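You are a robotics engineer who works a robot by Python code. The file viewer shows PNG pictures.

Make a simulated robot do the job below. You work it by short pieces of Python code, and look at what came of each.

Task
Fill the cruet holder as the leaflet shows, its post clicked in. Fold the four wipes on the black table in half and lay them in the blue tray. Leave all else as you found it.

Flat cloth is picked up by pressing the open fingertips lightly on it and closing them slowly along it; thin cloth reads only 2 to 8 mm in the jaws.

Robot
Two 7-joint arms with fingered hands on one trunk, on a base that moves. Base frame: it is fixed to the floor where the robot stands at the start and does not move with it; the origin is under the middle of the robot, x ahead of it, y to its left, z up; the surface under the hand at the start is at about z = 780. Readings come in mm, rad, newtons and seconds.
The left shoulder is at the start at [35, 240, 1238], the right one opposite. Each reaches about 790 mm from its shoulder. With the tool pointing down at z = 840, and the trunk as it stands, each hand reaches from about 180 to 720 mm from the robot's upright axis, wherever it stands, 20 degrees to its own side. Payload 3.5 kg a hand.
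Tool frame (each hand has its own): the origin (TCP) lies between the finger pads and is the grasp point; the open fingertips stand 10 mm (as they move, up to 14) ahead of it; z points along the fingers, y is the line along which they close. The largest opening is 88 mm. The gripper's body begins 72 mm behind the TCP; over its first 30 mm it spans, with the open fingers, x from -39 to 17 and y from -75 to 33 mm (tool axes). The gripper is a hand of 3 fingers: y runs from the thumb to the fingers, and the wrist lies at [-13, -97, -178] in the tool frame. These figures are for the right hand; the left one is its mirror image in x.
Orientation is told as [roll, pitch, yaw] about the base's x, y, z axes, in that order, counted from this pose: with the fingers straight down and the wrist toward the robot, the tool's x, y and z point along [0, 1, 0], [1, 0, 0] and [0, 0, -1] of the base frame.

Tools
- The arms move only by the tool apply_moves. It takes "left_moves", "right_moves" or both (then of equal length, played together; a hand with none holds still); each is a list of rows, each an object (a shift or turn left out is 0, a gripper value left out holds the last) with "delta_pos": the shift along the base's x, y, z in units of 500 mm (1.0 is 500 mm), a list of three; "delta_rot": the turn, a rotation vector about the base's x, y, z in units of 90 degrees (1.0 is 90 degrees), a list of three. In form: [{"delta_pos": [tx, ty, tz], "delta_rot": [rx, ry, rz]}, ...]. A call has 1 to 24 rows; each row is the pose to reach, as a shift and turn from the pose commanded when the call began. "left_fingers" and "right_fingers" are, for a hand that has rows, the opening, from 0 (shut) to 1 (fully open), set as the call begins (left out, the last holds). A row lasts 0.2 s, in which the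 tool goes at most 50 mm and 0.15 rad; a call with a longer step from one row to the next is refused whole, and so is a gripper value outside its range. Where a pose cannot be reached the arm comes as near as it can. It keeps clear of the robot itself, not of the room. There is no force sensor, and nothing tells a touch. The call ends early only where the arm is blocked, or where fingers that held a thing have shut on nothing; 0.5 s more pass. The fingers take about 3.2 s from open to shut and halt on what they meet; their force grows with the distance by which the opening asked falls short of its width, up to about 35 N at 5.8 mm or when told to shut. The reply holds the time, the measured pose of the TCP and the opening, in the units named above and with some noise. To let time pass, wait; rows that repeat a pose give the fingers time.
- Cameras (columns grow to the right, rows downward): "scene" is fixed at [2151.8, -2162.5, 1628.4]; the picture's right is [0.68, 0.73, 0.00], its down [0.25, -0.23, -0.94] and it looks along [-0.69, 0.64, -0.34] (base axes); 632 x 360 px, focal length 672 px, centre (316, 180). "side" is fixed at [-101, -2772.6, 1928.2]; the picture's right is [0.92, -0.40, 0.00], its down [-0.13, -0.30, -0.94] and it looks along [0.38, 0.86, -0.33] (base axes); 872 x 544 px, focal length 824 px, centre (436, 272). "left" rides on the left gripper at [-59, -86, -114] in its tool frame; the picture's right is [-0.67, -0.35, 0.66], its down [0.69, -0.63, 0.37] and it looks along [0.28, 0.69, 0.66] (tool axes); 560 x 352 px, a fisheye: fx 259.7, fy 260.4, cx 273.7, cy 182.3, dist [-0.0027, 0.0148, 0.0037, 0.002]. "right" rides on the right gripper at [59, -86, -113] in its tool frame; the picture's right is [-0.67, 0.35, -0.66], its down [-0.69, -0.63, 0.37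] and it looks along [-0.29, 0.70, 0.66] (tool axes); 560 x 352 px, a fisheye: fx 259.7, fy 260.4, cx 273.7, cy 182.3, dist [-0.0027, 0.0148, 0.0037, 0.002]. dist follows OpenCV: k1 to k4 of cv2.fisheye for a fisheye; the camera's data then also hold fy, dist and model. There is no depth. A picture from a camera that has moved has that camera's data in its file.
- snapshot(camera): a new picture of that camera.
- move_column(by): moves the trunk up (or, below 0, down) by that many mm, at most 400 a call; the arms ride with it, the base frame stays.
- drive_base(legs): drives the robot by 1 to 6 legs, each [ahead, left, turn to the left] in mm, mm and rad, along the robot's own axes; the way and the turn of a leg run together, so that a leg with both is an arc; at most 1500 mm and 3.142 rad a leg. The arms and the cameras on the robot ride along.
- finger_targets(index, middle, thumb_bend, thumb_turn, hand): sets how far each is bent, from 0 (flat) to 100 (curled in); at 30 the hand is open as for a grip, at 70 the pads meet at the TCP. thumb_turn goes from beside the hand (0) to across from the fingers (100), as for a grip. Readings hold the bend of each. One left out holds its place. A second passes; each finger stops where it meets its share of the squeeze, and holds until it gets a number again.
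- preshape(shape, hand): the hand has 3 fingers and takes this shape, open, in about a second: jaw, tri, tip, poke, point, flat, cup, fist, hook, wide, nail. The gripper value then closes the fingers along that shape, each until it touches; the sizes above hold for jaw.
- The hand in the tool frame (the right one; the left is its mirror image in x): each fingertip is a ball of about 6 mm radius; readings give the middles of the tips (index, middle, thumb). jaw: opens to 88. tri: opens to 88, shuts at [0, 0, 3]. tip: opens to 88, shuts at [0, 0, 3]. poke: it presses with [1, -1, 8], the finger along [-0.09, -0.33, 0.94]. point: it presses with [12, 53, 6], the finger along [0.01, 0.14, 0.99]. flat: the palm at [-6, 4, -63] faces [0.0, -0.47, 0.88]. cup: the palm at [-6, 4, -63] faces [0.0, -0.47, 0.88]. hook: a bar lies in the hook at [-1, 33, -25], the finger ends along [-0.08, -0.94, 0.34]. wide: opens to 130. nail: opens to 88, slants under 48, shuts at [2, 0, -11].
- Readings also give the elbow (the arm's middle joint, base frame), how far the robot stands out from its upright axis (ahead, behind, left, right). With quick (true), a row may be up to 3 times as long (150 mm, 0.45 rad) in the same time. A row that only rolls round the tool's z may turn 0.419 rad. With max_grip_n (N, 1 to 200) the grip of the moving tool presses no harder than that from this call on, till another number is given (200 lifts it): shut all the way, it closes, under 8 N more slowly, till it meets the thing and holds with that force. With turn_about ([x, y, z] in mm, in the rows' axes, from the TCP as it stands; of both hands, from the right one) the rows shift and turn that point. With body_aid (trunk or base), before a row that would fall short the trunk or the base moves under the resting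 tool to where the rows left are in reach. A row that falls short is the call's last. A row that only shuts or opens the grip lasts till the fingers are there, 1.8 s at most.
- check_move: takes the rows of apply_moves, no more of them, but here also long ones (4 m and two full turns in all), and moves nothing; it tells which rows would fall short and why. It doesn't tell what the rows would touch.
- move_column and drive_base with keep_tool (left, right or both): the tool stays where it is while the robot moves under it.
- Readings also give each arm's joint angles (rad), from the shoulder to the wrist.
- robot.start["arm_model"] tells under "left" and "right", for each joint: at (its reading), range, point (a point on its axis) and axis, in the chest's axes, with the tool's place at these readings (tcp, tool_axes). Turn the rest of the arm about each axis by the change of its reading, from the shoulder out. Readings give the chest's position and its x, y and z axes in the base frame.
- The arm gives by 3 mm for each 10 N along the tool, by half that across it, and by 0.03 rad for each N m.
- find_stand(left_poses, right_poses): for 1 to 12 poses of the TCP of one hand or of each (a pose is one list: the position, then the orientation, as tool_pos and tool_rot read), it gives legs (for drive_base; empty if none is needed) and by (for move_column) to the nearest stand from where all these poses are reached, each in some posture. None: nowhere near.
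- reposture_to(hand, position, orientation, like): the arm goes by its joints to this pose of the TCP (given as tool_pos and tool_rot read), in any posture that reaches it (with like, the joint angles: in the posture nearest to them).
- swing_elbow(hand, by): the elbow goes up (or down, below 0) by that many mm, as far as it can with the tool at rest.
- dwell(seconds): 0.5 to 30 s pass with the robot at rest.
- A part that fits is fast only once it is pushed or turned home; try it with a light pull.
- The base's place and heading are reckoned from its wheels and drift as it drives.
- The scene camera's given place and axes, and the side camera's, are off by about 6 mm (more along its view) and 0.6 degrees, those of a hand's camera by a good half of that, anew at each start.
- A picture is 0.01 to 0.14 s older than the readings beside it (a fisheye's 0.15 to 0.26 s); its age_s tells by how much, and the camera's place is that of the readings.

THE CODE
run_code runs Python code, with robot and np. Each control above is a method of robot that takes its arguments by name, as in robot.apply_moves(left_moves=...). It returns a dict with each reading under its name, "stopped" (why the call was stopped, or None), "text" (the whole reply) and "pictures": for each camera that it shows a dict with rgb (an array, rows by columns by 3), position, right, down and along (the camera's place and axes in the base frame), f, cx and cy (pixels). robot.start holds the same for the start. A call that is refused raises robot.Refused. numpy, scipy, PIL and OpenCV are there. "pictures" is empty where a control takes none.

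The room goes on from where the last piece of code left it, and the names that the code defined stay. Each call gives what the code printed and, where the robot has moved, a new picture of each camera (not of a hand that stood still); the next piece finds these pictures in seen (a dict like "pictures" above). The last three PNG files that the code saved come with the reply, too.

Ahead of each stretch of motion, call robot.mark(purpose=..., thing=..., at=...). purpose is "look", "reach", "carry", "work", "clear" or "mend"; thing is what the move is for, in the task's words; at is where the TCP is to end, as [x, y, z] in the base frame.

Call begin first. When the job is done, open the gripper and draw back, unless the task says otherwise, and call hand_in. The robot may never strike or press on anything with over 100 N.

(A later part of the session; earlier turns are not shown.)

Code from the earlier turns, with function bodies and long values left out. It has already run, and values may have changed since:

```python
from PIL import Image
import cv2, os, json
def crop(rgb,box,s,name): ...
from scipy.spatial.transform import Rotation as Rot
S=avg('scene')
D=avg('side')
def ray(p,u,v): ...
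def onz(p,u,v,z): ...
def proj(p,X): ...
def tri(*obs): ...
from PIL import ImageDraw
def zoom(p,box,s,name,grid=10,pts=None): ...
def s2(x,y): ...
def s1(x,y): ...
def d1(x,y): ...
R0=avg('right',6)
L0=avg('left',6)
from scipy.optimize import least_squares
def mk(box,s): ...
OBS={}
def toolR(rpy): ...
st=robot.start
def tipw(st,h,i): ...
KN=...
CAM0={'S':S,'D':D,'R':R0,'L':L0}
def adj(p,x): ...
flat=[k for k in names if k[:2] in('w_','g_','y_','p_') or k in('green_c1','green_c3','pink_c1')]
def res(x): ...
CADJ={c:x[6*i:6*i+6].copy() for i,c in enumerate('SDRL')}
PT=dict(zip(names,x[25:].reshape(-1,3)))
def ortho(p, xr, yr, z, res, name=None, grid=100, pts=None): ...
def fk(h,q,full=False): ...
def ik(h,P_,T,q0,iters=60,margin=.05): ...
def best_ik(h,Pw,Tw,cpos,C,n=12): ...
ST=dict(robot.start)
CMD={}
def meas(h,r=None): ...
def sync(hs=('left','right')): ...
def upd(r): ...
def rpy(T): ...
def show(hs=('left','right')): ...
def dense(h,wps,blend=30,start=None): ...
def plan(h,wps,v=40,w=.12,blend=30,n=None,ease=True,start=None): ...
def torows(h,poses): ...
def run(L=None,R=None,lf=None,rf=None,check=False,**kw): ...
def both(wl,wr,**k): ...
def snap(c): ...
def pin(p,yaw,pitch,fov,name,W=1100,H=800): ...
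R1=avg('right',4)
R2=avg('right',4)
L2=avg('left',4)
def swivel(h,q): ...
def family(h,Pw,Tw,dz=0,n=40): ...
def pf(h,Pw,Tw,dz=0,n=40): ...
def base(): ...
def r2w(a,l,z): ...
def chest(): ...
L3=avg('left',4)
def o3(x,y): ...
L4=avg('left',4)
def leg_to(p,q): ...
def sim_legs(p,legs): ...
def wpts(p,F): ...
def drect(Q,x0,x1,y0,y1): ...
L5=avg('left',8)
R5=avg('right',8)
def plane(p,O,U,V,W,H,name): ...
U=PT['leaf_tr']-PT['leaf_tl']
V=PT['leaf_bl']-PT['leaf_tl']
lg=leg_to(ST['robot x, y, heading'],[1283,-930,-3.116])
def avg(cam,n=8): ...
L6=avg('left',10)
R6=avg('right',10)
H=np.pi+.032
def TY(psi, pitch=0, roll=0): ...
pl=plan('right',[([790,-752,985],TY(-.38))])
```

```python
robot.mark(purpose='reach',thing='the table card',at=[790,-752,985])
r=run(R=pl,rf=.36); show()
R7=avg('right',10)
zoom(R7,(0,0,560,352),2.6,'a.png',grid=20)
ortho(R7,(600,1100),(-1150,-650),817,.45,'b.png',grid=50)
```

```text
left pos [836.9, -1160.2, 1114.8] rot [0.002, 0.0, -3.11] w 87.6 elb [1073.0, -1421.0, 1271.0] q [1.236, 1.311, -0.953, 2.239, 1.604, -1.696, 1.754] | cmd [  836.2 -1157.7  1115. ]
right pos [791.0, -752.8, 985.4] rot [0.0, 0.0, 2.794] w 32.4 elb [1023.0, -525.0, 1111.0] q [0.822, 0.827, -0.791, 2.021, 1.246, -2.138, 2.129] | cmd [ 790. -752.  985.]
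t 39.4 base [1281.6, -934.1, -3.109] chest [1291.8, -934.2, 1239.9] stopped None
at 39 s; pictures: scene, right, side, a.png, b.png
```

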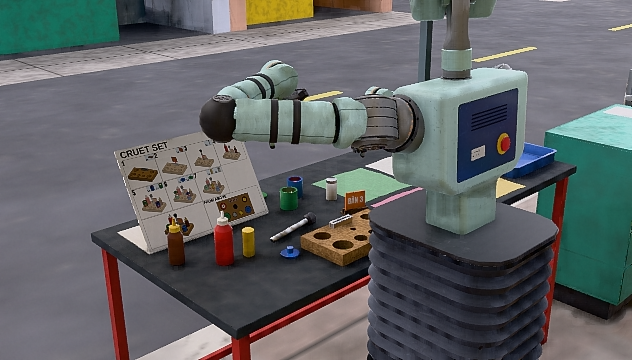

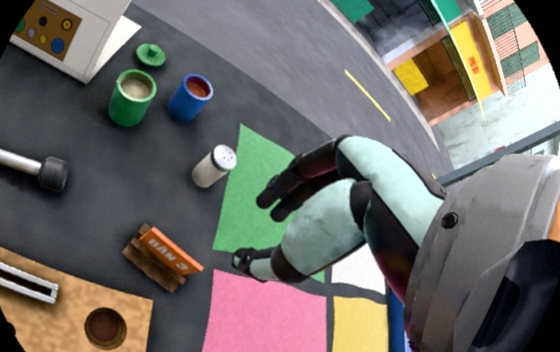

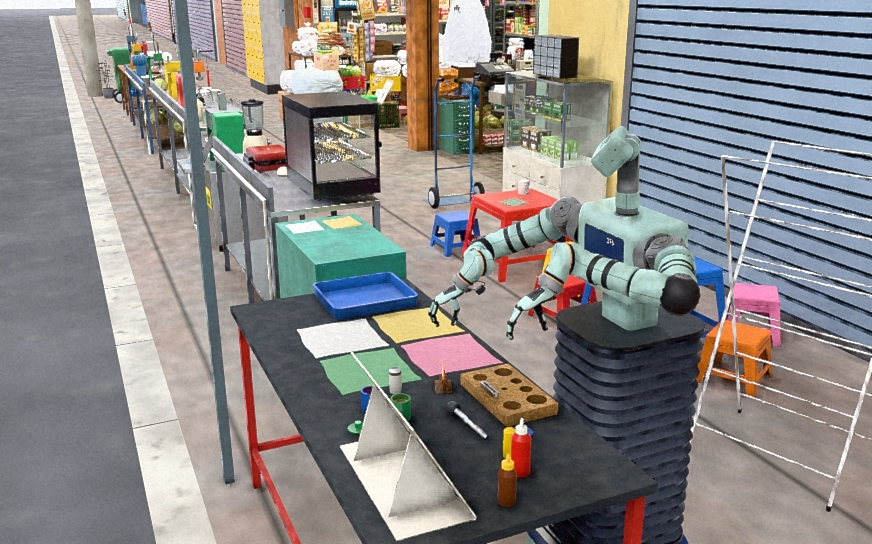

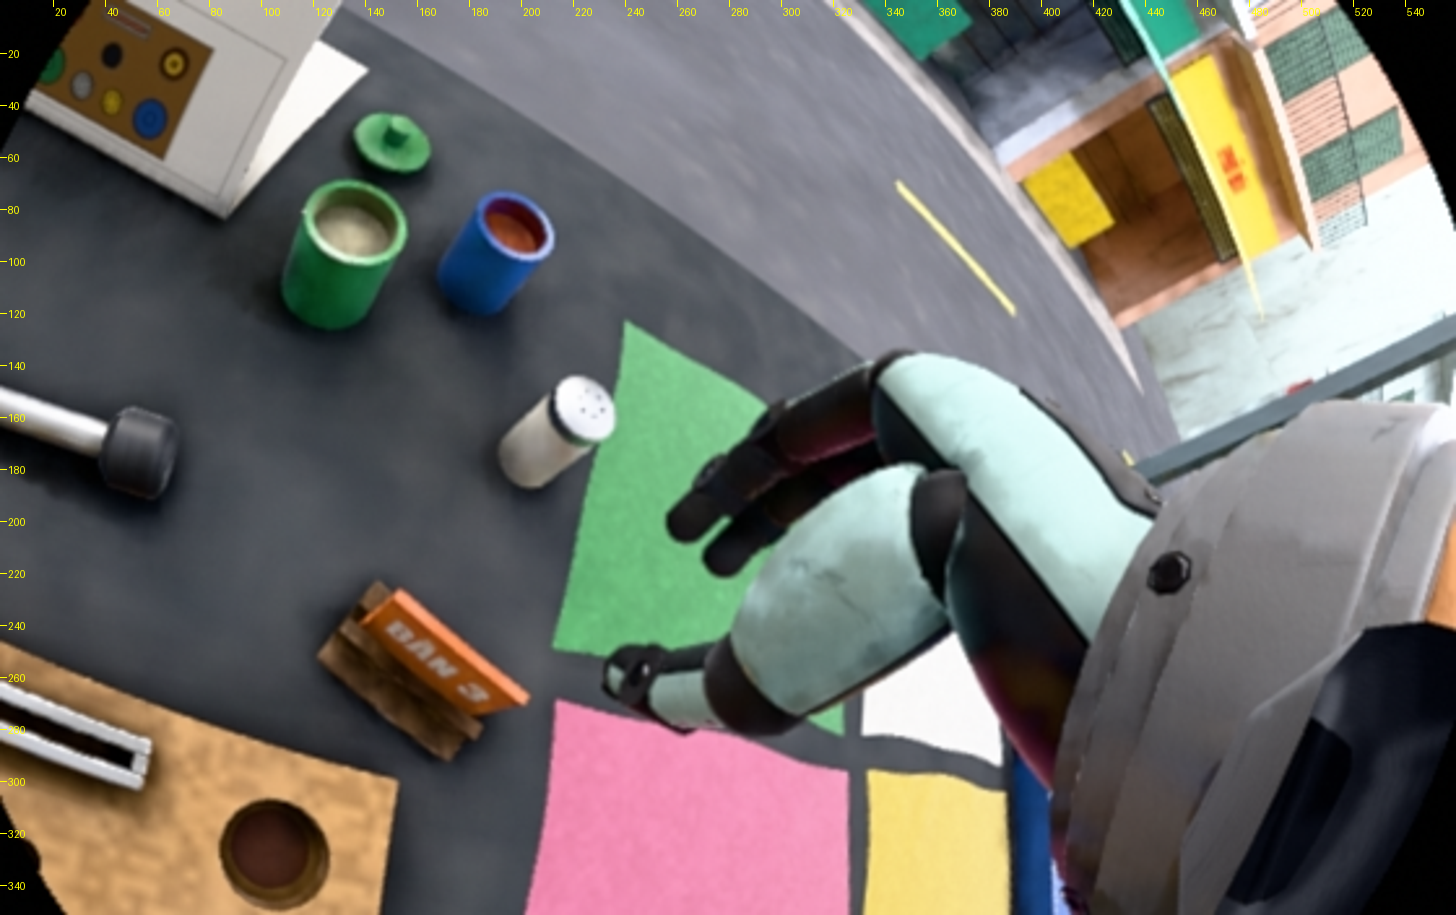

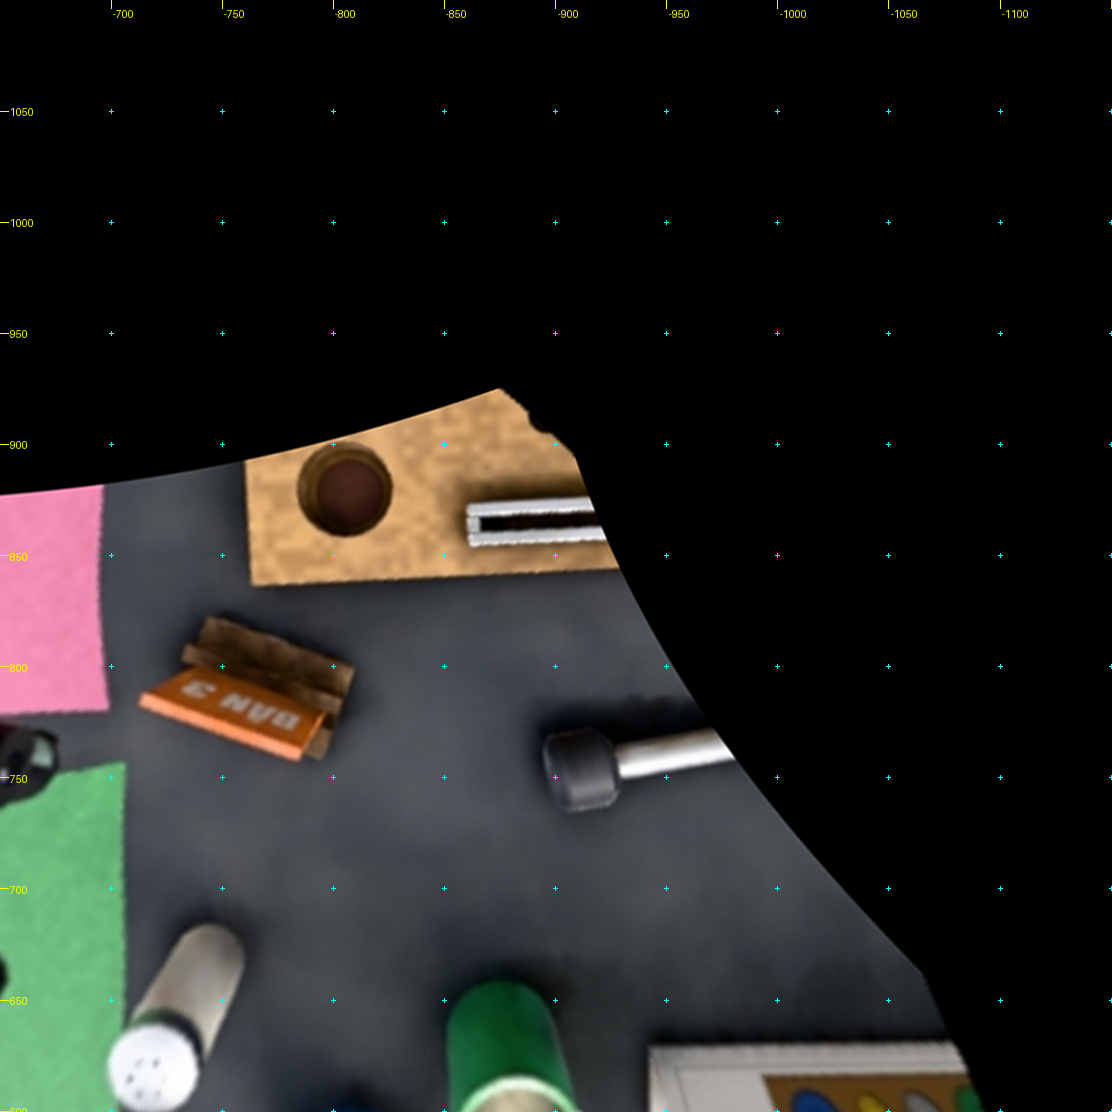

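```python
def camC(p): return np.array([p['right'],p['down'],p['along']]).T
# told mount of each camera in its tool frame, from the start readings and the given figures
MOUNT={}
for h,sx in(('right',1),('left',-1)):
    Cs=[];ps=[]
    for p,tp,tr in {'right':[(R0,[334.7,-428.8,1030.9],[.002,.002,0]),(R1,[329.1,-558.8,1112.0],[-.005,.002,-1.499]),(R2,[215,-1920.6,1112.4],[-.007,0,-1.52]),(R5,[1067.2,-592.2,1113],[-.005,0,1.69]),(R6,[934.9,-384,1111.6],[-.005,.003,1.67]),(R7,[791,-752.8,985.4],[0,0,2.794])],
                    'left':[(L0,[402.9,-42.3,909.1],[.003,.002,.002]),(L2,[298.9,-1405.4,908.9],[.003,.003,-.019]),(L3,[297.5,-1686.4,909.1],[.005,.004,.007]),(L4,[910.6,-1442.5,1116.1],[.002,-.002,.003]),(L5,[983.1,-1367.7,1115.3],[.002,-.002,-3.091]),(L6,[836.2,-1157.7,1115],[.003,0,-3.11])]}[h]:
        T=toolR(tr); Cs.append(T.T@camC(p)); ps.append(T.T@(p['position']-np.array(tp)))
    Rm=Rot.from_matrix(np.array(Cs)); MOUNT[h]=(np.mean(ps,0),Rm.mean().as_matrix())
    print(h,np.round(ps,2).tolist(),np.round((Rm*Rm.mean().inv()).magnitude(),4).tolist()); print(np.round(MOUNT[h][1].T,3).tolist())
def toolof(p,h):
    T=camC(p)@MOUNT[h][1].T; return np.array(p['position'])-T@MOUNT[h][0],T
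def tipsuv(p,h,tips,pp=None):
    a,T=toolof(p,h); return proj(pp or p,a+np.array(tips)@T.T)
tipsR7=np.array(ST['right_fingertips']); print(tipsR7)
zoom(R7,(220,160,310,290),9,'a.png',pts=tipsuv(R7,'right',tipsR7))
zoom(R6,(195,150,315,325),7,'b.png',pts=tipsuv(R6,'right',st['right_fingertips']))
zoom(L6,(235,150,355,325),7,'c.png',pts=tipsuv(L6,'left',st['left_fingertips']))
```

```text
right [[57.83, -85.33, -113.31], [59.51, -84.23, -113.63], [59.57, -84.34, -113.62], [58.6, -86.98, -113.49], [58.64, -87.3, -113.33], [60.14, -86.77, -113.6]] [0.0025, 0.0018, 0.0022, 0.0016, 0.0019, 0.0009]
[[-0.67, 0.348, -0.656], [-0.685, -0.63, 0.366], [-0.286, 0.694, 0.661]]
left [[-56.89, -86.04, -113.6], [-56.99, -85.87, -113.51], [-57.04, -86.06, -113.44], [-56.91, -86.05, -113.59], [-61.21, -85.59, -113.69], [-61.08, -85.68, -113.58]] [0.001, 0.0004, 0.0017, 0.0015, 0.0023, 0.0021]
[[-0.669, -0.349, 0.656], [0.686, -0.628, 0.366], [0.284, 0.695, 0.66]]
[[  4.9  21.9   2.7]
 [ -8.5  21.8   3.5]
 [ -0.9 -23.2   2.1]]
at 39 s; pictures: a.png, b.png, c.png
```

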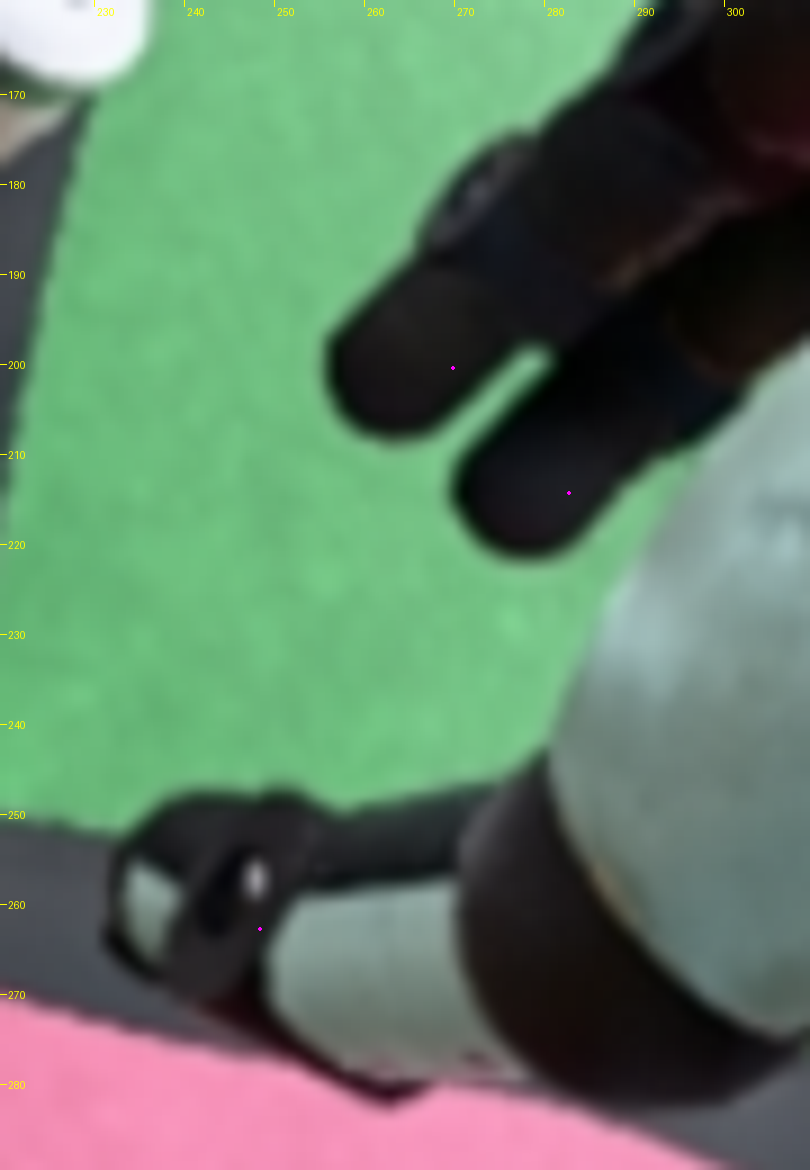

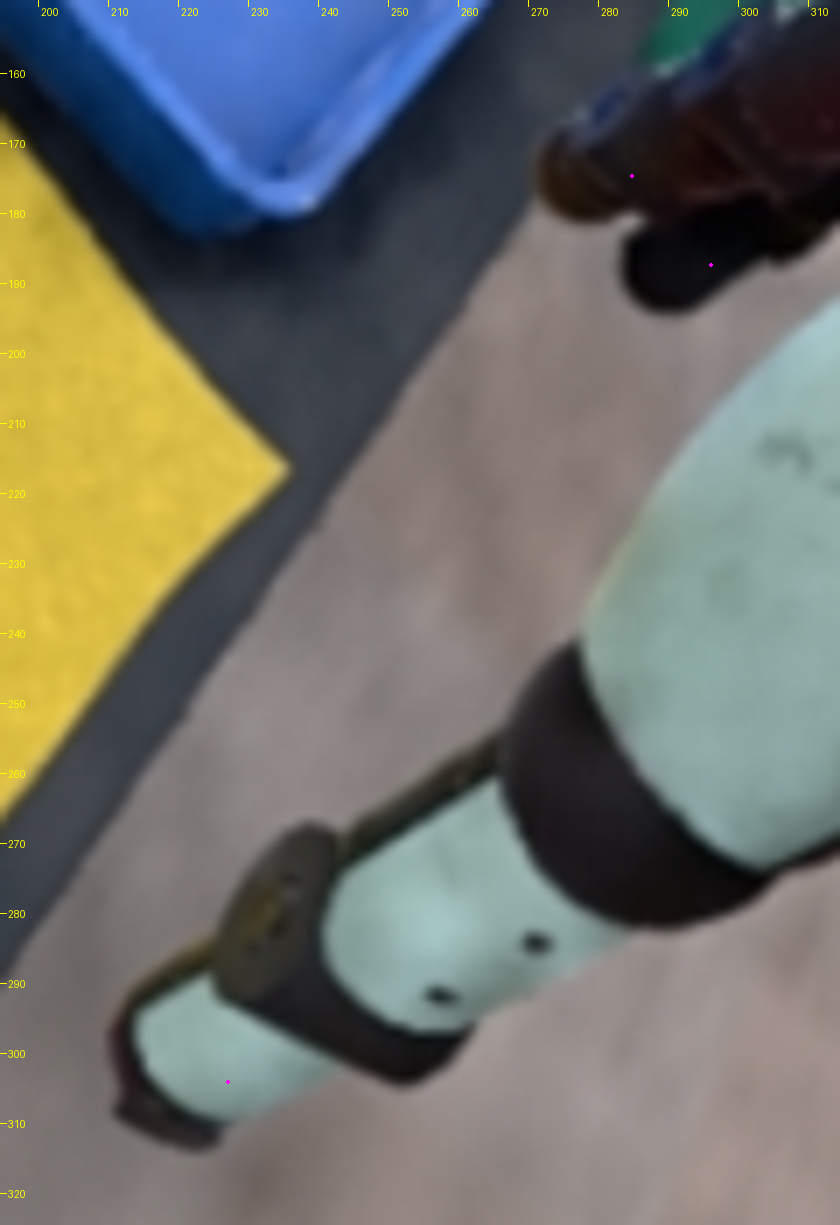

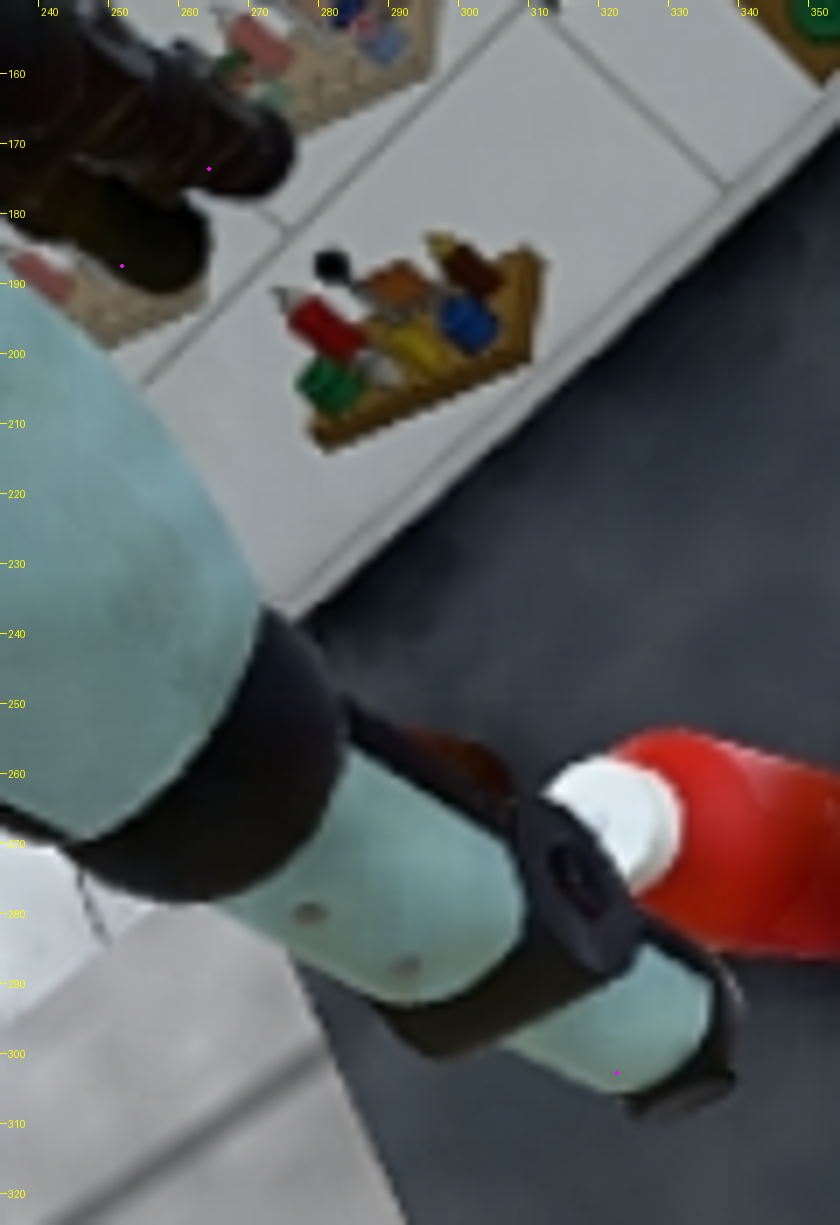

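```python
LM={k:PT[k].copy() for k in flat+['holder_nearx_-y','holder_farx_-y','holder_farx_+y','holder_nearx_+y','leaf_tl','leaf_tr','leaf_bl','leaf_back','T_10']}
LM['g_10']=np.array([772,-681,780.]); LM['leaf_br']=np.array([615,-951,782.]); LM['leaf_back2']=np.array([423,-949,782.])
IM={'S':(S,'S',0),'D':(D,'D',0),'R0':(R0,'right',0),'L0':(L0,'left',0),'R1':(R1,'right',0),'R5':(R5,'right',1),'L5':(L5,'left',1),'R6':(R6,'right',2),'L6':(L6,'left',2),'R7':(R7,'right',2)}
PIV=np.array([850.,-900,0])
DR={0:np.zeros(3),1:np.array([-21,3,.02]),2:np.array([-21,2,.022])}   # true -> reckoned
CAL={'S':CADJ['S'].copy(),'D':CADJ['D'].copy(),'left':np.zeros(9),'right':np.zeros(9)}
def t2r(X,k,DR_=None):
    d=(DR_ or DR)[k]; c,s=np.cos(d[2]),np.sin(d[2]); return (np.array(X)-PIV)@np.array([[c,s,0],[-s,c,0],[0,0,1]])+PIV+[d[0],d[1],0]
def r2t(X,k):
    d=DR[k]; c,s=np.cos(d[2]),np.sin(d[2]); return (np.array(X)-PIV-[d[0],d[1],0])@np.array([[c,-s,0],[s,c,0],[0,0,1]])+PIV
def cal(p,c=None,CAL_=None):
    c=c or {'scene':'S','side':'D'}.get(p['cam'],p['cam']); x=(CAL_ or CAL)[c]
    if c in'SD': return adj(p,x)
    q=dict(p);C=camC(p); q['position']=np.array(p['position'])+C@x[:3]+x[6:9]
    q['right'],q['down'],q['along']=(C@Rot.from_rotvec(x[3:6]).as_matrix()).T
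    return q
def refine(p,uv,win=3):
    g=p['rgb'].astype(np.float32).max(2); s=4
    u0,v0=int(uv[0])-12,int(uv[1])-12
    g=cv2.copyMakeBorder(g,20,20,20,20,cv2.BORDER_REPLICATE)[v0+20:v0+45,u0+20:u0+45]
    g=cv2.resize(g,None,fx=s,fy=s,interpolation=cv2.INTER_CUBIC)
    c=np.array([[[(uv[0]-u0+.5)*s-.5,(uv[1]-v0+.5)*s-.5]]],np.float32)
    c=cv2.cornerSubPix(g,c,(win*s,win*s),(4,4),(3,40,.01))[0,0]
    return (c+.5)/s-.5+[u0,v0]
def montage(items,name,r=9,s=7,cols=10):
    n=len(items);W=(2*r+1)*s; I=Image.new('RGB',(cols*(W+3),((n-1)//cols+1)*(W+3)));d=ImageDraw.Draw(I)
    for i,(lab,p,uv,uv2) in enumerate(items):
        u0,v0=int(round(uv[0]))-r,int(round(uv[1]))-r; x,y=i%cols*(W+3),i//cols*(W+3)
        I.paste(Image.fromarray(p['rgb']).crop((u0,v0,u0+2*r+1,v0+2*r+1)).resize((W,W),Image.BICUBIC),(x,y))
        for q,col in((uv2,(0,255,255)),(uv,(255,0,0))):
            if q is not None:
                a,b=x+(q[0]-u0+.5)*s,y+(q[1]-v0+.5)*s; d.ellipse([a-1.5,b-1.5,a+1.5,b+1.5],fill=col)
        d.text((x+2,y+1),lab,fill=(255,255,0))
    I.save(name)
CAND=[]
for n,(p,c,k) in IM.items():
    if c in'SD': continue
    for l,X in LM.items():
        uv=proj(cal(p,c),t2r(X,k))
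        if 4<uv[0]<555 and 3<uv[1]<348 and np.hypot(uv[0]-274,uv[1]-182)<292:
            CAND.append((n,l,refine(p,refine(p,uv,6),4),uv))
montage([(f'{i} {n} {l[-9:]}',IM[n][0],a,b) for i,(n,l,a,b) in enumerate(CAND)],'a.png',cols=11); print(len(CAND))
```

```text
90
at 39 s; pictures: a.png
```

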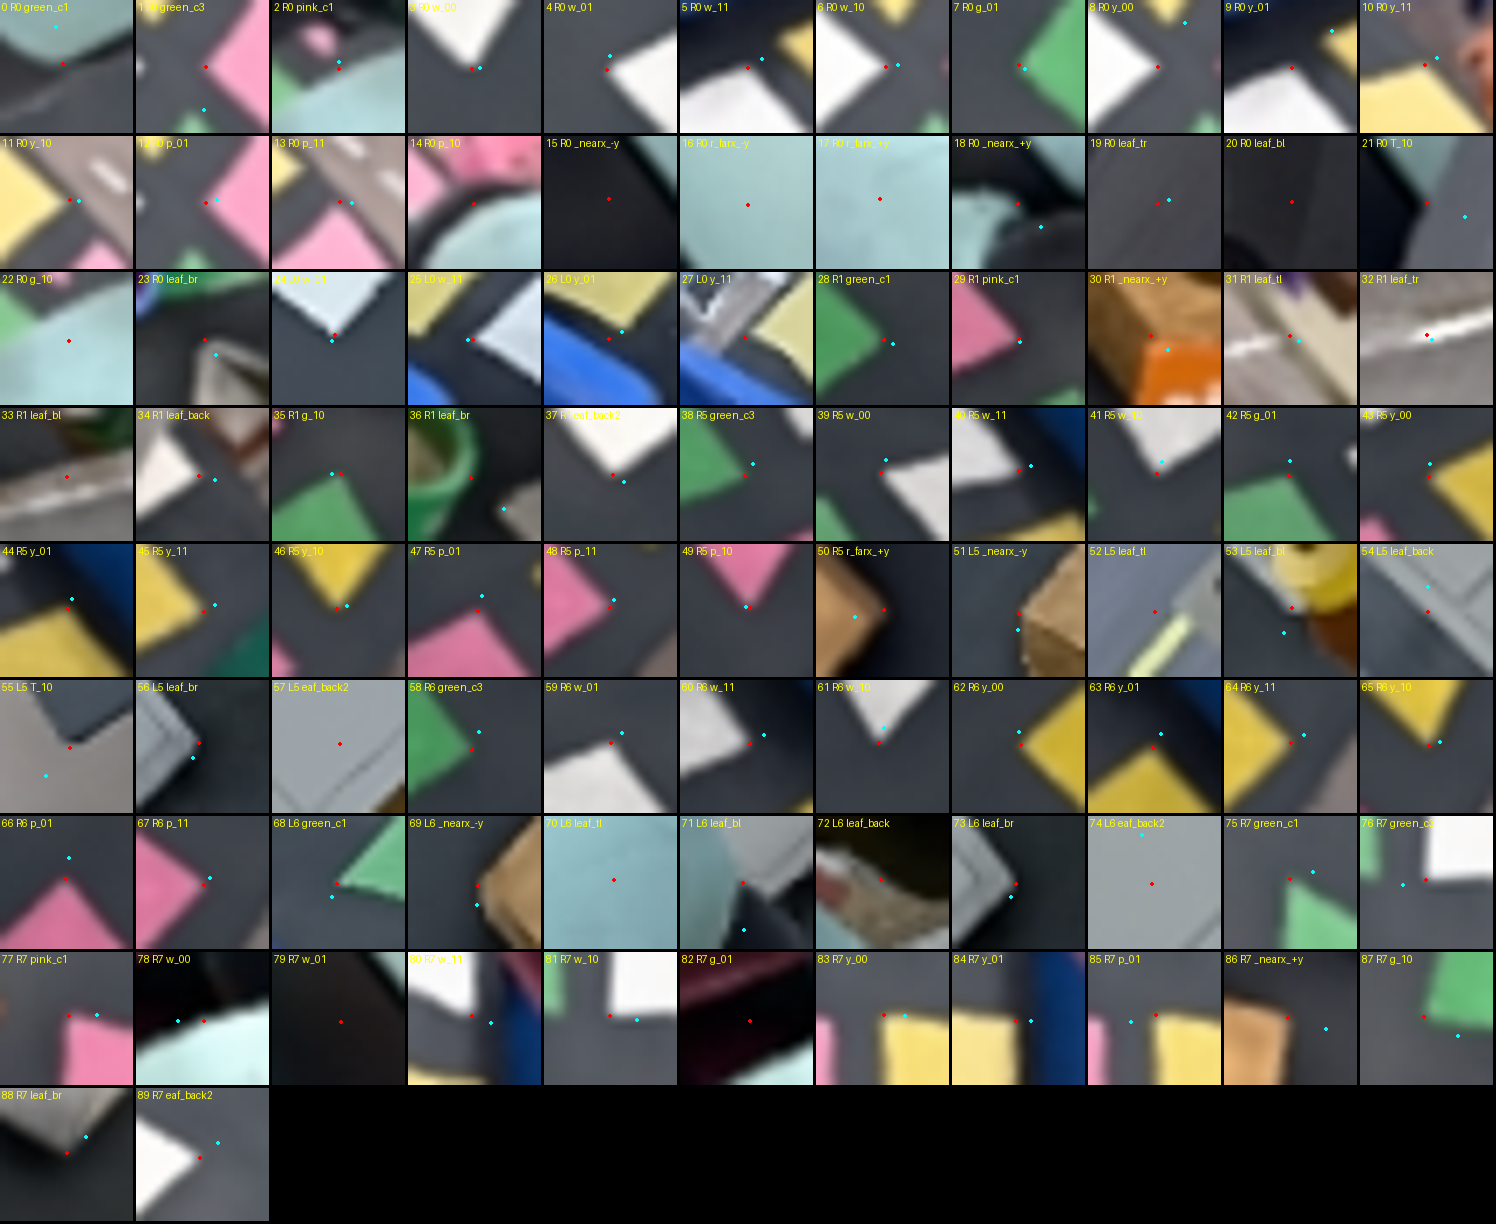

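```python
good=[3,4,5,6,7,10,11,12,13,24,25,28,29,34,35,37]+list(range(38,51))+[56]+list(range(58,69))+[73,75,77,80,81,83,84,86,87,88,89]
OB=[(CAND[i][0],CAND[i][1],CAND[i][2],.5) for i in good]
for k,v in OBS.items():
    for c,uv in v:
        if c in'SD': OB.append((c,k,np.array(uv),.6)); LM.setdefault(k,PT[k].copy())
zoom(L6,(330,10,560,220),6,'a.png')
zoom(R7,(0,10,240,180),6,'b.png')
zoom(R7,(0,200,220,352),6,'c.png')
```

```text
at 39 s; pictures: a.png, b.png, c.png
```

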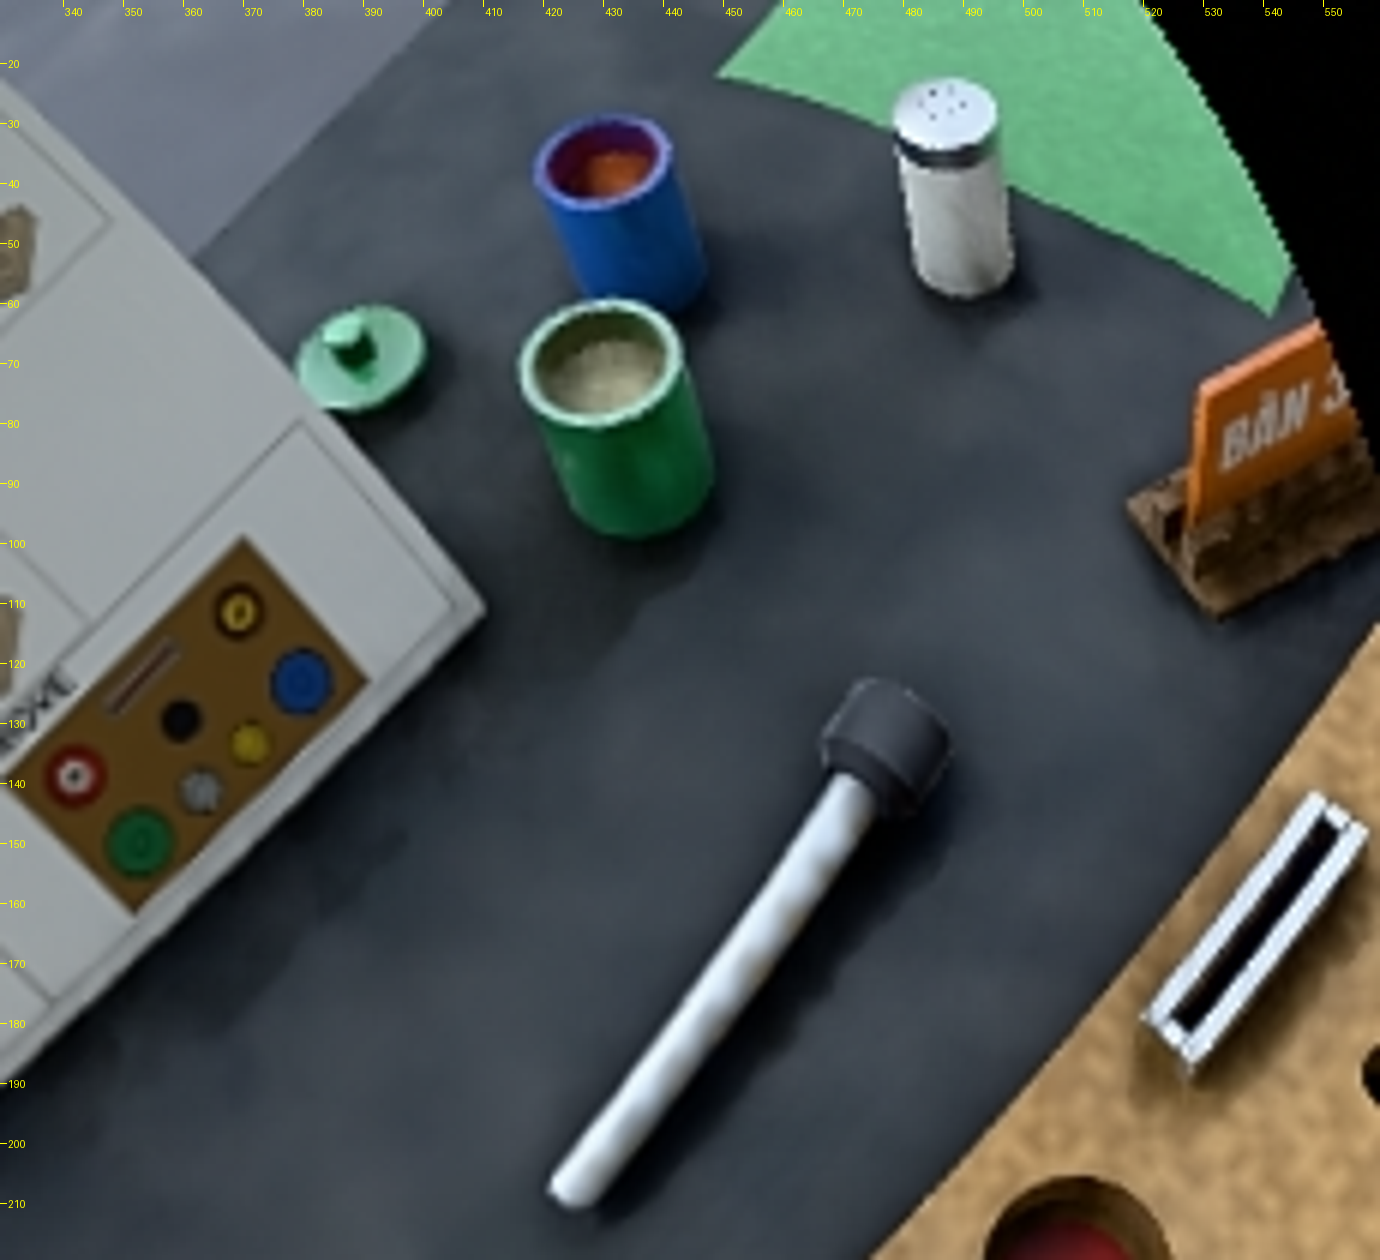

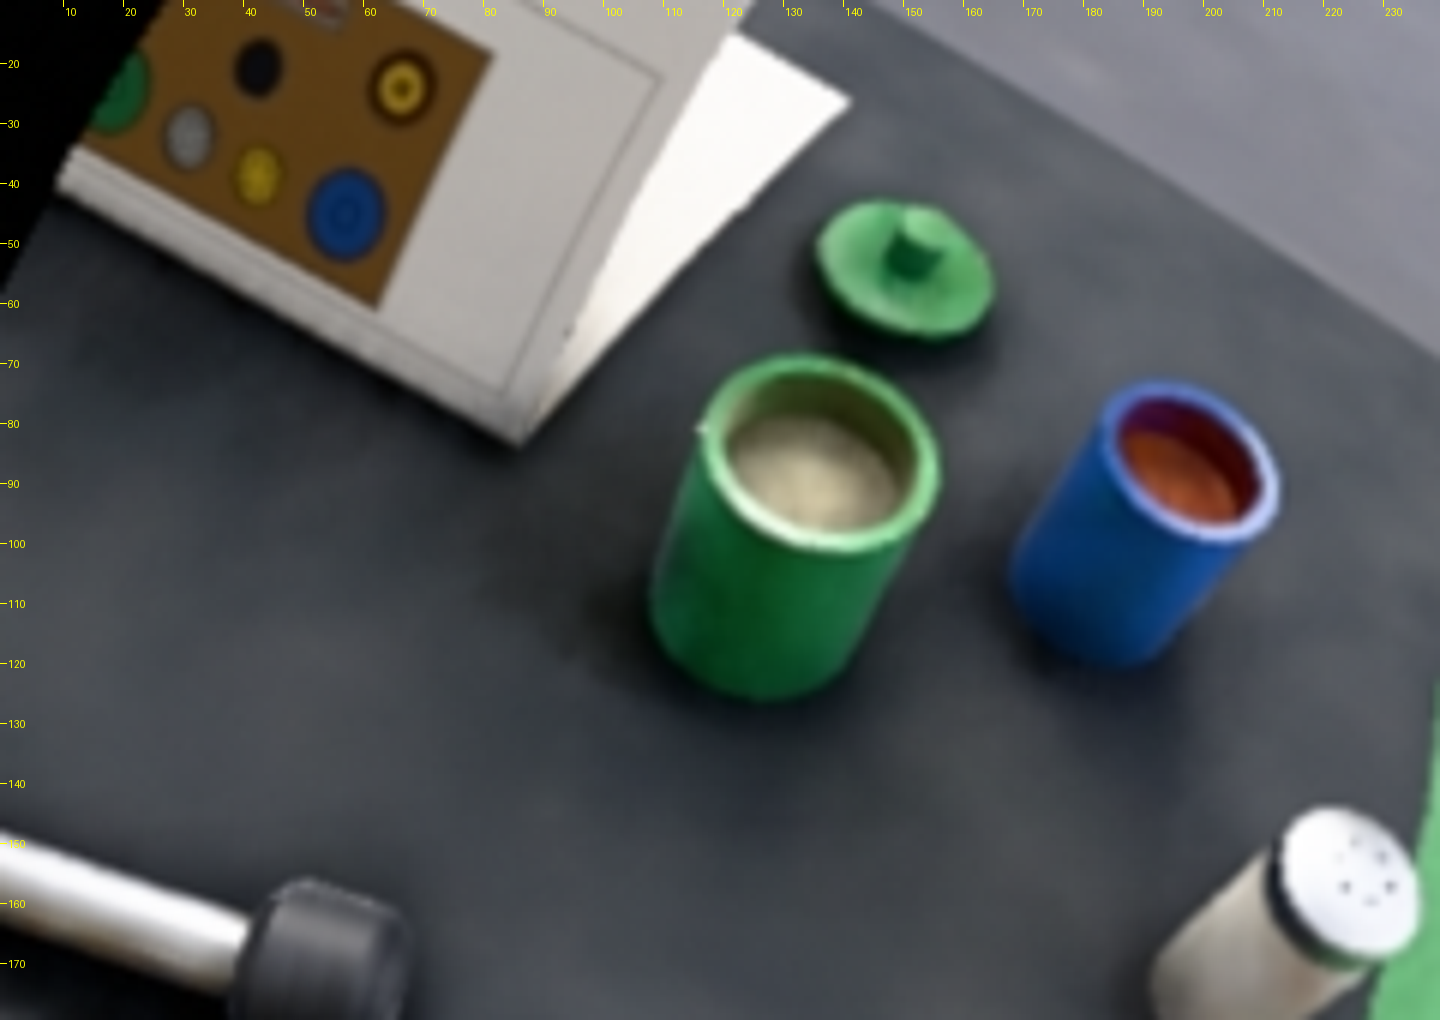

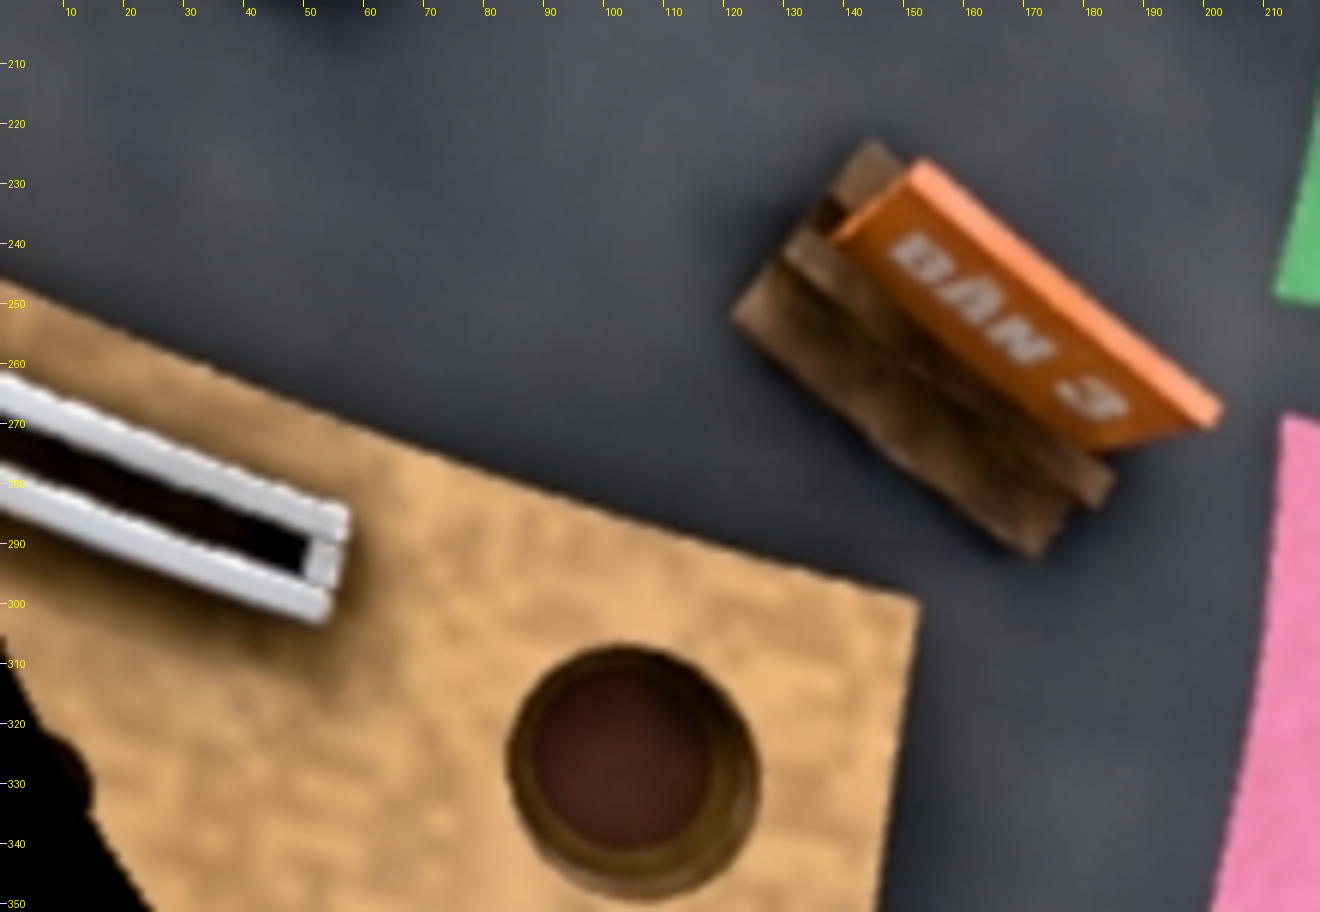

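```python
def add(n,box,s,d,sig=.5):
    f=mk(box,s)
    for l,xy in d.items(): OB.append((n,l,np.array(f(*xy)),sig))
add('L6',(330,10),6,dict(m_brown=(239,612),m_blue=(301,682),m_yel=(250,744),m_salt=(201,791),m_post=(181,720),m_c1=(243,535),m_c2=(371,681),m_red=(75,776),m_green=(140,843),green_top=(602,363),blue_top=(604,161),salt_holes=(941,104),glid=(343,330),g_10=(1273,319),
    card_t1=(1203,384),slot_a=(1317,789),slot_b=(1369,831),slot_c=(1141,1017),slot_d=(1191,1070),slot_e2=(1331,818),slot_e1=(1180,1026)))
add('R7',(0,10),6,dict(m_brown=(402,88),m_blue=(346,215),m_yel=(258,176),m_salt=(189,137),m_post=(258,68),m_c1=(496,53),m_c2=(377,312),green_top=(822,452),blue_top=(1191,461),salt_holes=(1364,871),glid=(926,227)))
add('R7',(0,200),6,dict(card_t1=(915,166),card_t2=(1217,417),slot_a=(351,508),slot_b=(327,627),slot_e2=(306,560),h_brown=(634,773)))
OB[:]=[o for o in OB if not(o[0] in 'SD' and o[1] in('leaf_tr',))]
ZT=[779.]
def solveBA(verbose=True):
    global CAL,DR
    cnt={}
    for n,l,uv,s in OB: cnt[l]=cnt.get(l,0)+1
    ls=[l for l in cnt if cnt[l]>1]
    for l in ls:
        if l not in LM:
            ob=[(n,uv) for n,l2,uv,s in OB if l2==l]; k=IM[ob[-1][0]][2]
            LM[l]=r2t(tri(*[(cal(IM[n][0],IM[n][1]),*uv) for n,uv in ob if IM[n][2]==k or True])[0],k)
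    li={l:i for i,l in enumerate(ls)}; ks=[k for k in DR if k]; hn=[n for n in IM if IM[n][1] in('left','right')]
    G={n:[(li[l],uv,s) for n2,l,uv,s in OB if n2==n and l in li] for n in IM}
    G={n:(np.array([g[0] for g in v]),np.array([g[1] for g in v]),np.array([g[2] for g in v])) for n,v in G.items() if v}
    fi=[li[l] for l in flat+['g_10'] if l in li]; hi=[li[l] for l in ls if l[:2]=='h_' or l.startswith('holder_') and l!='holder_bot']
    def unpack(x):
        C={'S':x[:6],'D':x[6:12],'left':x[12:21],'right':x[21:30]}; o=32
        Dd={0:np.zeros(3)}
        for k in ks: Dd[k]=x[o:o+3]; o+=3
        E={n:x[o+6*i:o+6*i+6] for i,n in enumerate(hn)}; o+=6*len(hn)
        return C,Dd,E,x[30],x[31],x[o:].reshape(-1,3)
    def res(x):
        C,Dd,E,zt,zh,X=unpack(x); r=[]
        for c in'SD': r+=[C[c][:3]/5,C[c][3:]/.008]
        for c in('left','right'): r+=[C[c][:3]/2.2,C[c][3:6]/.005,C[c][6:8]/1.5,C[c][8:]/.5]
        for n in hn: r+=[E[n][:3]/.5,E[n][3:]/.001]
        for n,(ii,uv,s) in G.items():
            p,c,k=IM[n]; q=cal(p,c,C)
            if n in E: q=adj(q,E[n])
            r.append(((proj(q,t2r(X[ii],k,Dd))-uv)/s[:,None]).ravel())
        r+=[(X[fi,2]-zt-1.5)/.6,(X[hi,2]-zh)/.5]
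        for c,uv,Xk in KN: r.append((proj(adj(CAM0[c],C[c]),Xk)-uv)/1.)
        return np.concatenate(r)
    x0=np.r_[CAL['S'],CAL['D'],CAL['left'],CAL['right'],ZT[0],817,np.concatenate([DR[k] for k in ks]),np.zeros(6*len(hn)),np.concatenate([LM[l] for l in ls])]
    sol=least_squares(res,x0,loss='soft_l1',x_scale='jac',max_nfev=30)
    C,Dd,E,zt,zh,X=unpack(sol.x); CAL={k:v.copy() for k,v in C.items()}; DR={k:v.copy() for k,v in Dd.items()}; ZT[0]=zt
    for l in ls: LM[l]=X[li[l]].copy()
    cov=np.linalg.pinv(sol.jac.T@sol.jac); sd=np.sqrt(np.diag(cov))
    print('cost',round(sol.cost,1),'n',len(sol.fun),'zt',round(zt,1),'+-',round(sd[30],1),'zh',round(zh,1),{k:np.round(v,4).tolist() for k,v in DR.items()})
    for c,o in(('left',12),('right',21)): print(c,CAL[c][:3],'+-',sd[o:o+3],np.round(CAL[c][3:6]*1000,1),'+-',sd[o+3:o+6]*1000,CAL[c][6:],'tool-frame shift',MOUNT[c][1]@CAL[c][:3])
    for n,(ii,uv,s) in G.items():
        p,c,k=IM[n]; e=proj(cal(p,c),t2r(X[ii],k))-uv; e=np.atleast_2d(e)
        print(n,'rms',np.round(np.sqrt((e**2).mean()),2),'mean',np.round(e.mean(0),2).tolist(),[(ls[i],np.round(x,1).tolist()) for i,x in zip(ii,e) if np.hypot(*x)>1.5])
MOUNT={'right':(np.array([59,-86,-113.5]),MOUNT['right'][1]),'left':(np.array([-59,-86,-113.5]),MOUNT['left'][1])}
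solveBA()
K=2
def W(l): return t2r(LM[l],K)
for l in LM:
    if l[:2] not in('m_','w_','y_','p_'): print(l,W(l))
```

```text
cost 26.7 n 465 zt 778.5 +- 1.5 zh 815.7 {0: [0.0, 0.0, 0.0], 1: [-20.4611, 6.1527, 0.0184], 2: [-20.8502, 2.5184, 0.0201]}
left [-0.2  1.3 -0.9] +- [1.7 1.7 1.7] [-2.  -1.6  2.4] +- [3.3 3.1 2.7] [ 0.6 -1.1  0. ] tool-frame shift [ 0.8 -1.4 -0.2]
right [ 3.4 -0.2 -4.1] +- [1.5 1.3 1.3] [-3.1  3.5  3.5] +- [1.9 1.8 1.8] [-1.5  1.9  0.1] tool-frame shift [-0.9 -1.6 -5. ]
S rms 0.22 mean [0.0, 0.0] []
D rms 0.19 mean [0.01, 0.0] []
R0 rms 0.22 mean [0.05, 0.08] []
L0 rms 0.14 mean [-0.05, -0.13] []
R1 rms 0.41 mean [-0.27, 0.36] []
R5 rms 0.13 mean [-0.01, -0.08] []
L5 rms 0.16 mean [0.2, 0.1] []
R6 rms 0.14 mean [0.12, -0.02] []
L6 rms 0.24 mean [-0.06, 0.1] []
R7 rms 0.23 mean [0.1, -0.23] []
green_c1 [ 491.1 -683.8  779.8]
green_c3 [ 741.3 -433.9  780.1]
pink_c1 [ 771.  -675.2  780.5]
g_01 [ 489.1 -433.8  780. ]
holder_nearx_-y [  850.2 -1037.9   815.6]
holder_farx_-y [ 1012.3 -1030.5   815.7]
holder_farx_+y [1001.9 -749.5  815.6]
holder_nearx_+y [ 836.7 -758.7  815.7]
leaf_tl [  449.9 -1374.4  1044.4]
leaf_tr [ 445.5 -955.  1043.9]
leaf_bl [  600.3 -1374.    781.3]
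leaf_back [  407.3 -1376.2   781.8]
T_10 [ 1066.9 -1412.4   775.3]
g_10 [ 744.1 -683.3  780.2]
leaf_br [ 595.7 -953.4  781.8]
leaf_back2 [ 403.  -954.6  781.7]
holder_bot [ 1012.7 -1030.7   781.8]
h_red [ 889.2 -991.3  815.7]
h_green [ 969.3 -987.9  815.7]
h_salt [ 971.  -920.6  815.7]
h_yel [ 968.4 -864.6  815.7]
h_blue [ 961.  -798.4  815.7]
h_brown [ 880.6 -802.   815.7]
h_post [ 914.5 -895.8  815.7]
salt_top [ 641.3 -726.3  851.9]
green_top [ 603.6 -876.4  841.6]
knob [ 746.5 -913.1  800.3]
post_tip [  768.6 -1077.3   788.7]
yel_top [  787.2 -1170.4   856.7]
red_tip [  779.9 -1245.7   931.2]
brown_tip [  694.5 -1342.5   909.3]
card_t1 [ 771.1 -788.4  856.5]
card_t2 [ 793.5 -724.4  854. ]
slot1 [ 866.8 -936.1  830.6]
slot2 [ 864.9 -859.9  830.8]
T_01 [305.7 168.5 773.3]
blue_top [ 541.  -798.5  841.5]
glid [ 472.6 -898.6  807. ]
salt_holes [ 641.  -726.1  853.6]
slot_a [ 854.  -858.   831.4]
slot_b [ 872.4 -856.5  830.3]
slot_e2 [ 863.6 -862.3  833.5]
at 39 s; pictures: none, as the robot has not moved
```

```python
R7c=cal(R7,'right');L6c=cal(L6,'left')
f=mk((0,200),6); g=mk((330,10),6)
t1=onz(R7c,*f(915,166),855.3);t2=onz(R7c,*f(1217,417),855.3); print(t1,t2,np.linalg.norm(t2-t1),np.arctan2(t2[0]-t1[0],t2[1]-t1[1]))
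print('thick',onz(R7c,*f(922,157),855.3),onz(R7c,*f(907,177),855.3))
e2=onz(L6c,*g(1331,818),831);e1=onz(L6c,*g(1180,1026),831); print(e1,e2,np.arctan2(e2[0]-e1[0],e2[1]-e1[1]))
for xy in((306,560),(310,541),(302,577),(0,419),(0,461)): print(onz(R7c,*f(*xy),831))
def true_tool(h,p=None):
    p=p or snap(h); a,T=toolof(p,h); return a+CAL[h][6:9],T
for h in('left','right'):
    a,T=true_tool(h); print(h,a,np.round(rpy(T),4).tolist(),ST[h+'_tool_pos'],CMD[h][0])
```

```text
[ 771.  -788.4  855.3] [ 794.1 -725.   855.3] 67.50199506307658 0.3487272284844682
thick [ 769.1 -787.7  855.3] [ 773.3 -789.2  855.3]
[ 866.7 -931.7  831. ] [ 862.4 -861.   831. ] -0.06049695619386204
[ 864.1 -862.4  831. ]
[ 861.2 -862.7  831. ]
[ 866.8 -862.3  831. ]
[ 863.3 -915.   831. ]
[ 869.  -912.7  831. ]
left [  837.4 -1159.4  1114.8] [0.0017, 0.0014, -3.1097] [836.9, -1160.2, 1114.8] [  836.2 -1157.7  1115. ]
right [ 789.9 -752.3  985.6] [-0.0001, 0.0008, 2.7936] [791.0, -752.8, 985.4] [ 790. -752.  985.]
at 39 s; pictures: none, as the robot has not moved
```

```python
def go(h,wps,f=None,v=40,w=.12,blend=30,ease=True,**kw):
    pl=plan(h,wps,v=v,w=w,blend=blend,ease=ease)
    return run(**{'L' if h=='left' else 'R':pl,'lf' if h=='left' else 'rf':f},**kw)
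def grip(h,f,N=None,rows=1):
    kw={} if N is None else dict(max_grip_n=N)
    return run(**{'L' if h=='left' else 'R':[CMD[h]]*rows,'lf' if h=='left' else 'rf':f},**kw)
robot.mark(purpose='reach',thing='the table card',at=[782.5,-756.7,838])
go('right',[([782.5,-756.7,880],TY(-.381)),([782.5,-756.7,838],None)],v=35); show(['right'])
R8=avg('right',8); R8c=cal(R8)
a,T=true_tool('right',R8); print(a,rpy(T))
zoom(R8,(130,110,400,352),4.5,'a.png',pts=np.r_[proj(R8c,[t1,t2]),proj(R8c,a+np.array(ST['right_fingertips'])@T.T)])
```

```text
right pos [783.5, -757.5, 838.2] rot [-0.002, 0.0, 2.792] w 32.4 elb [1048.0, -548.0, 1057.0] q [0.679, 0.7, -0.979, 1.719, 0.761, -1.669, 1.962] | cmd [ 782.5 -756.7  838. ]
t 40.9 base [1281.6, -934.1, -3.109] chest [1292.0, -934.1, 1240.1] stopped None
[ 782.5 -757.   838.1] [-0.   0.   2.8]
at 41 s; pictures: scene, right, side, a.png
```

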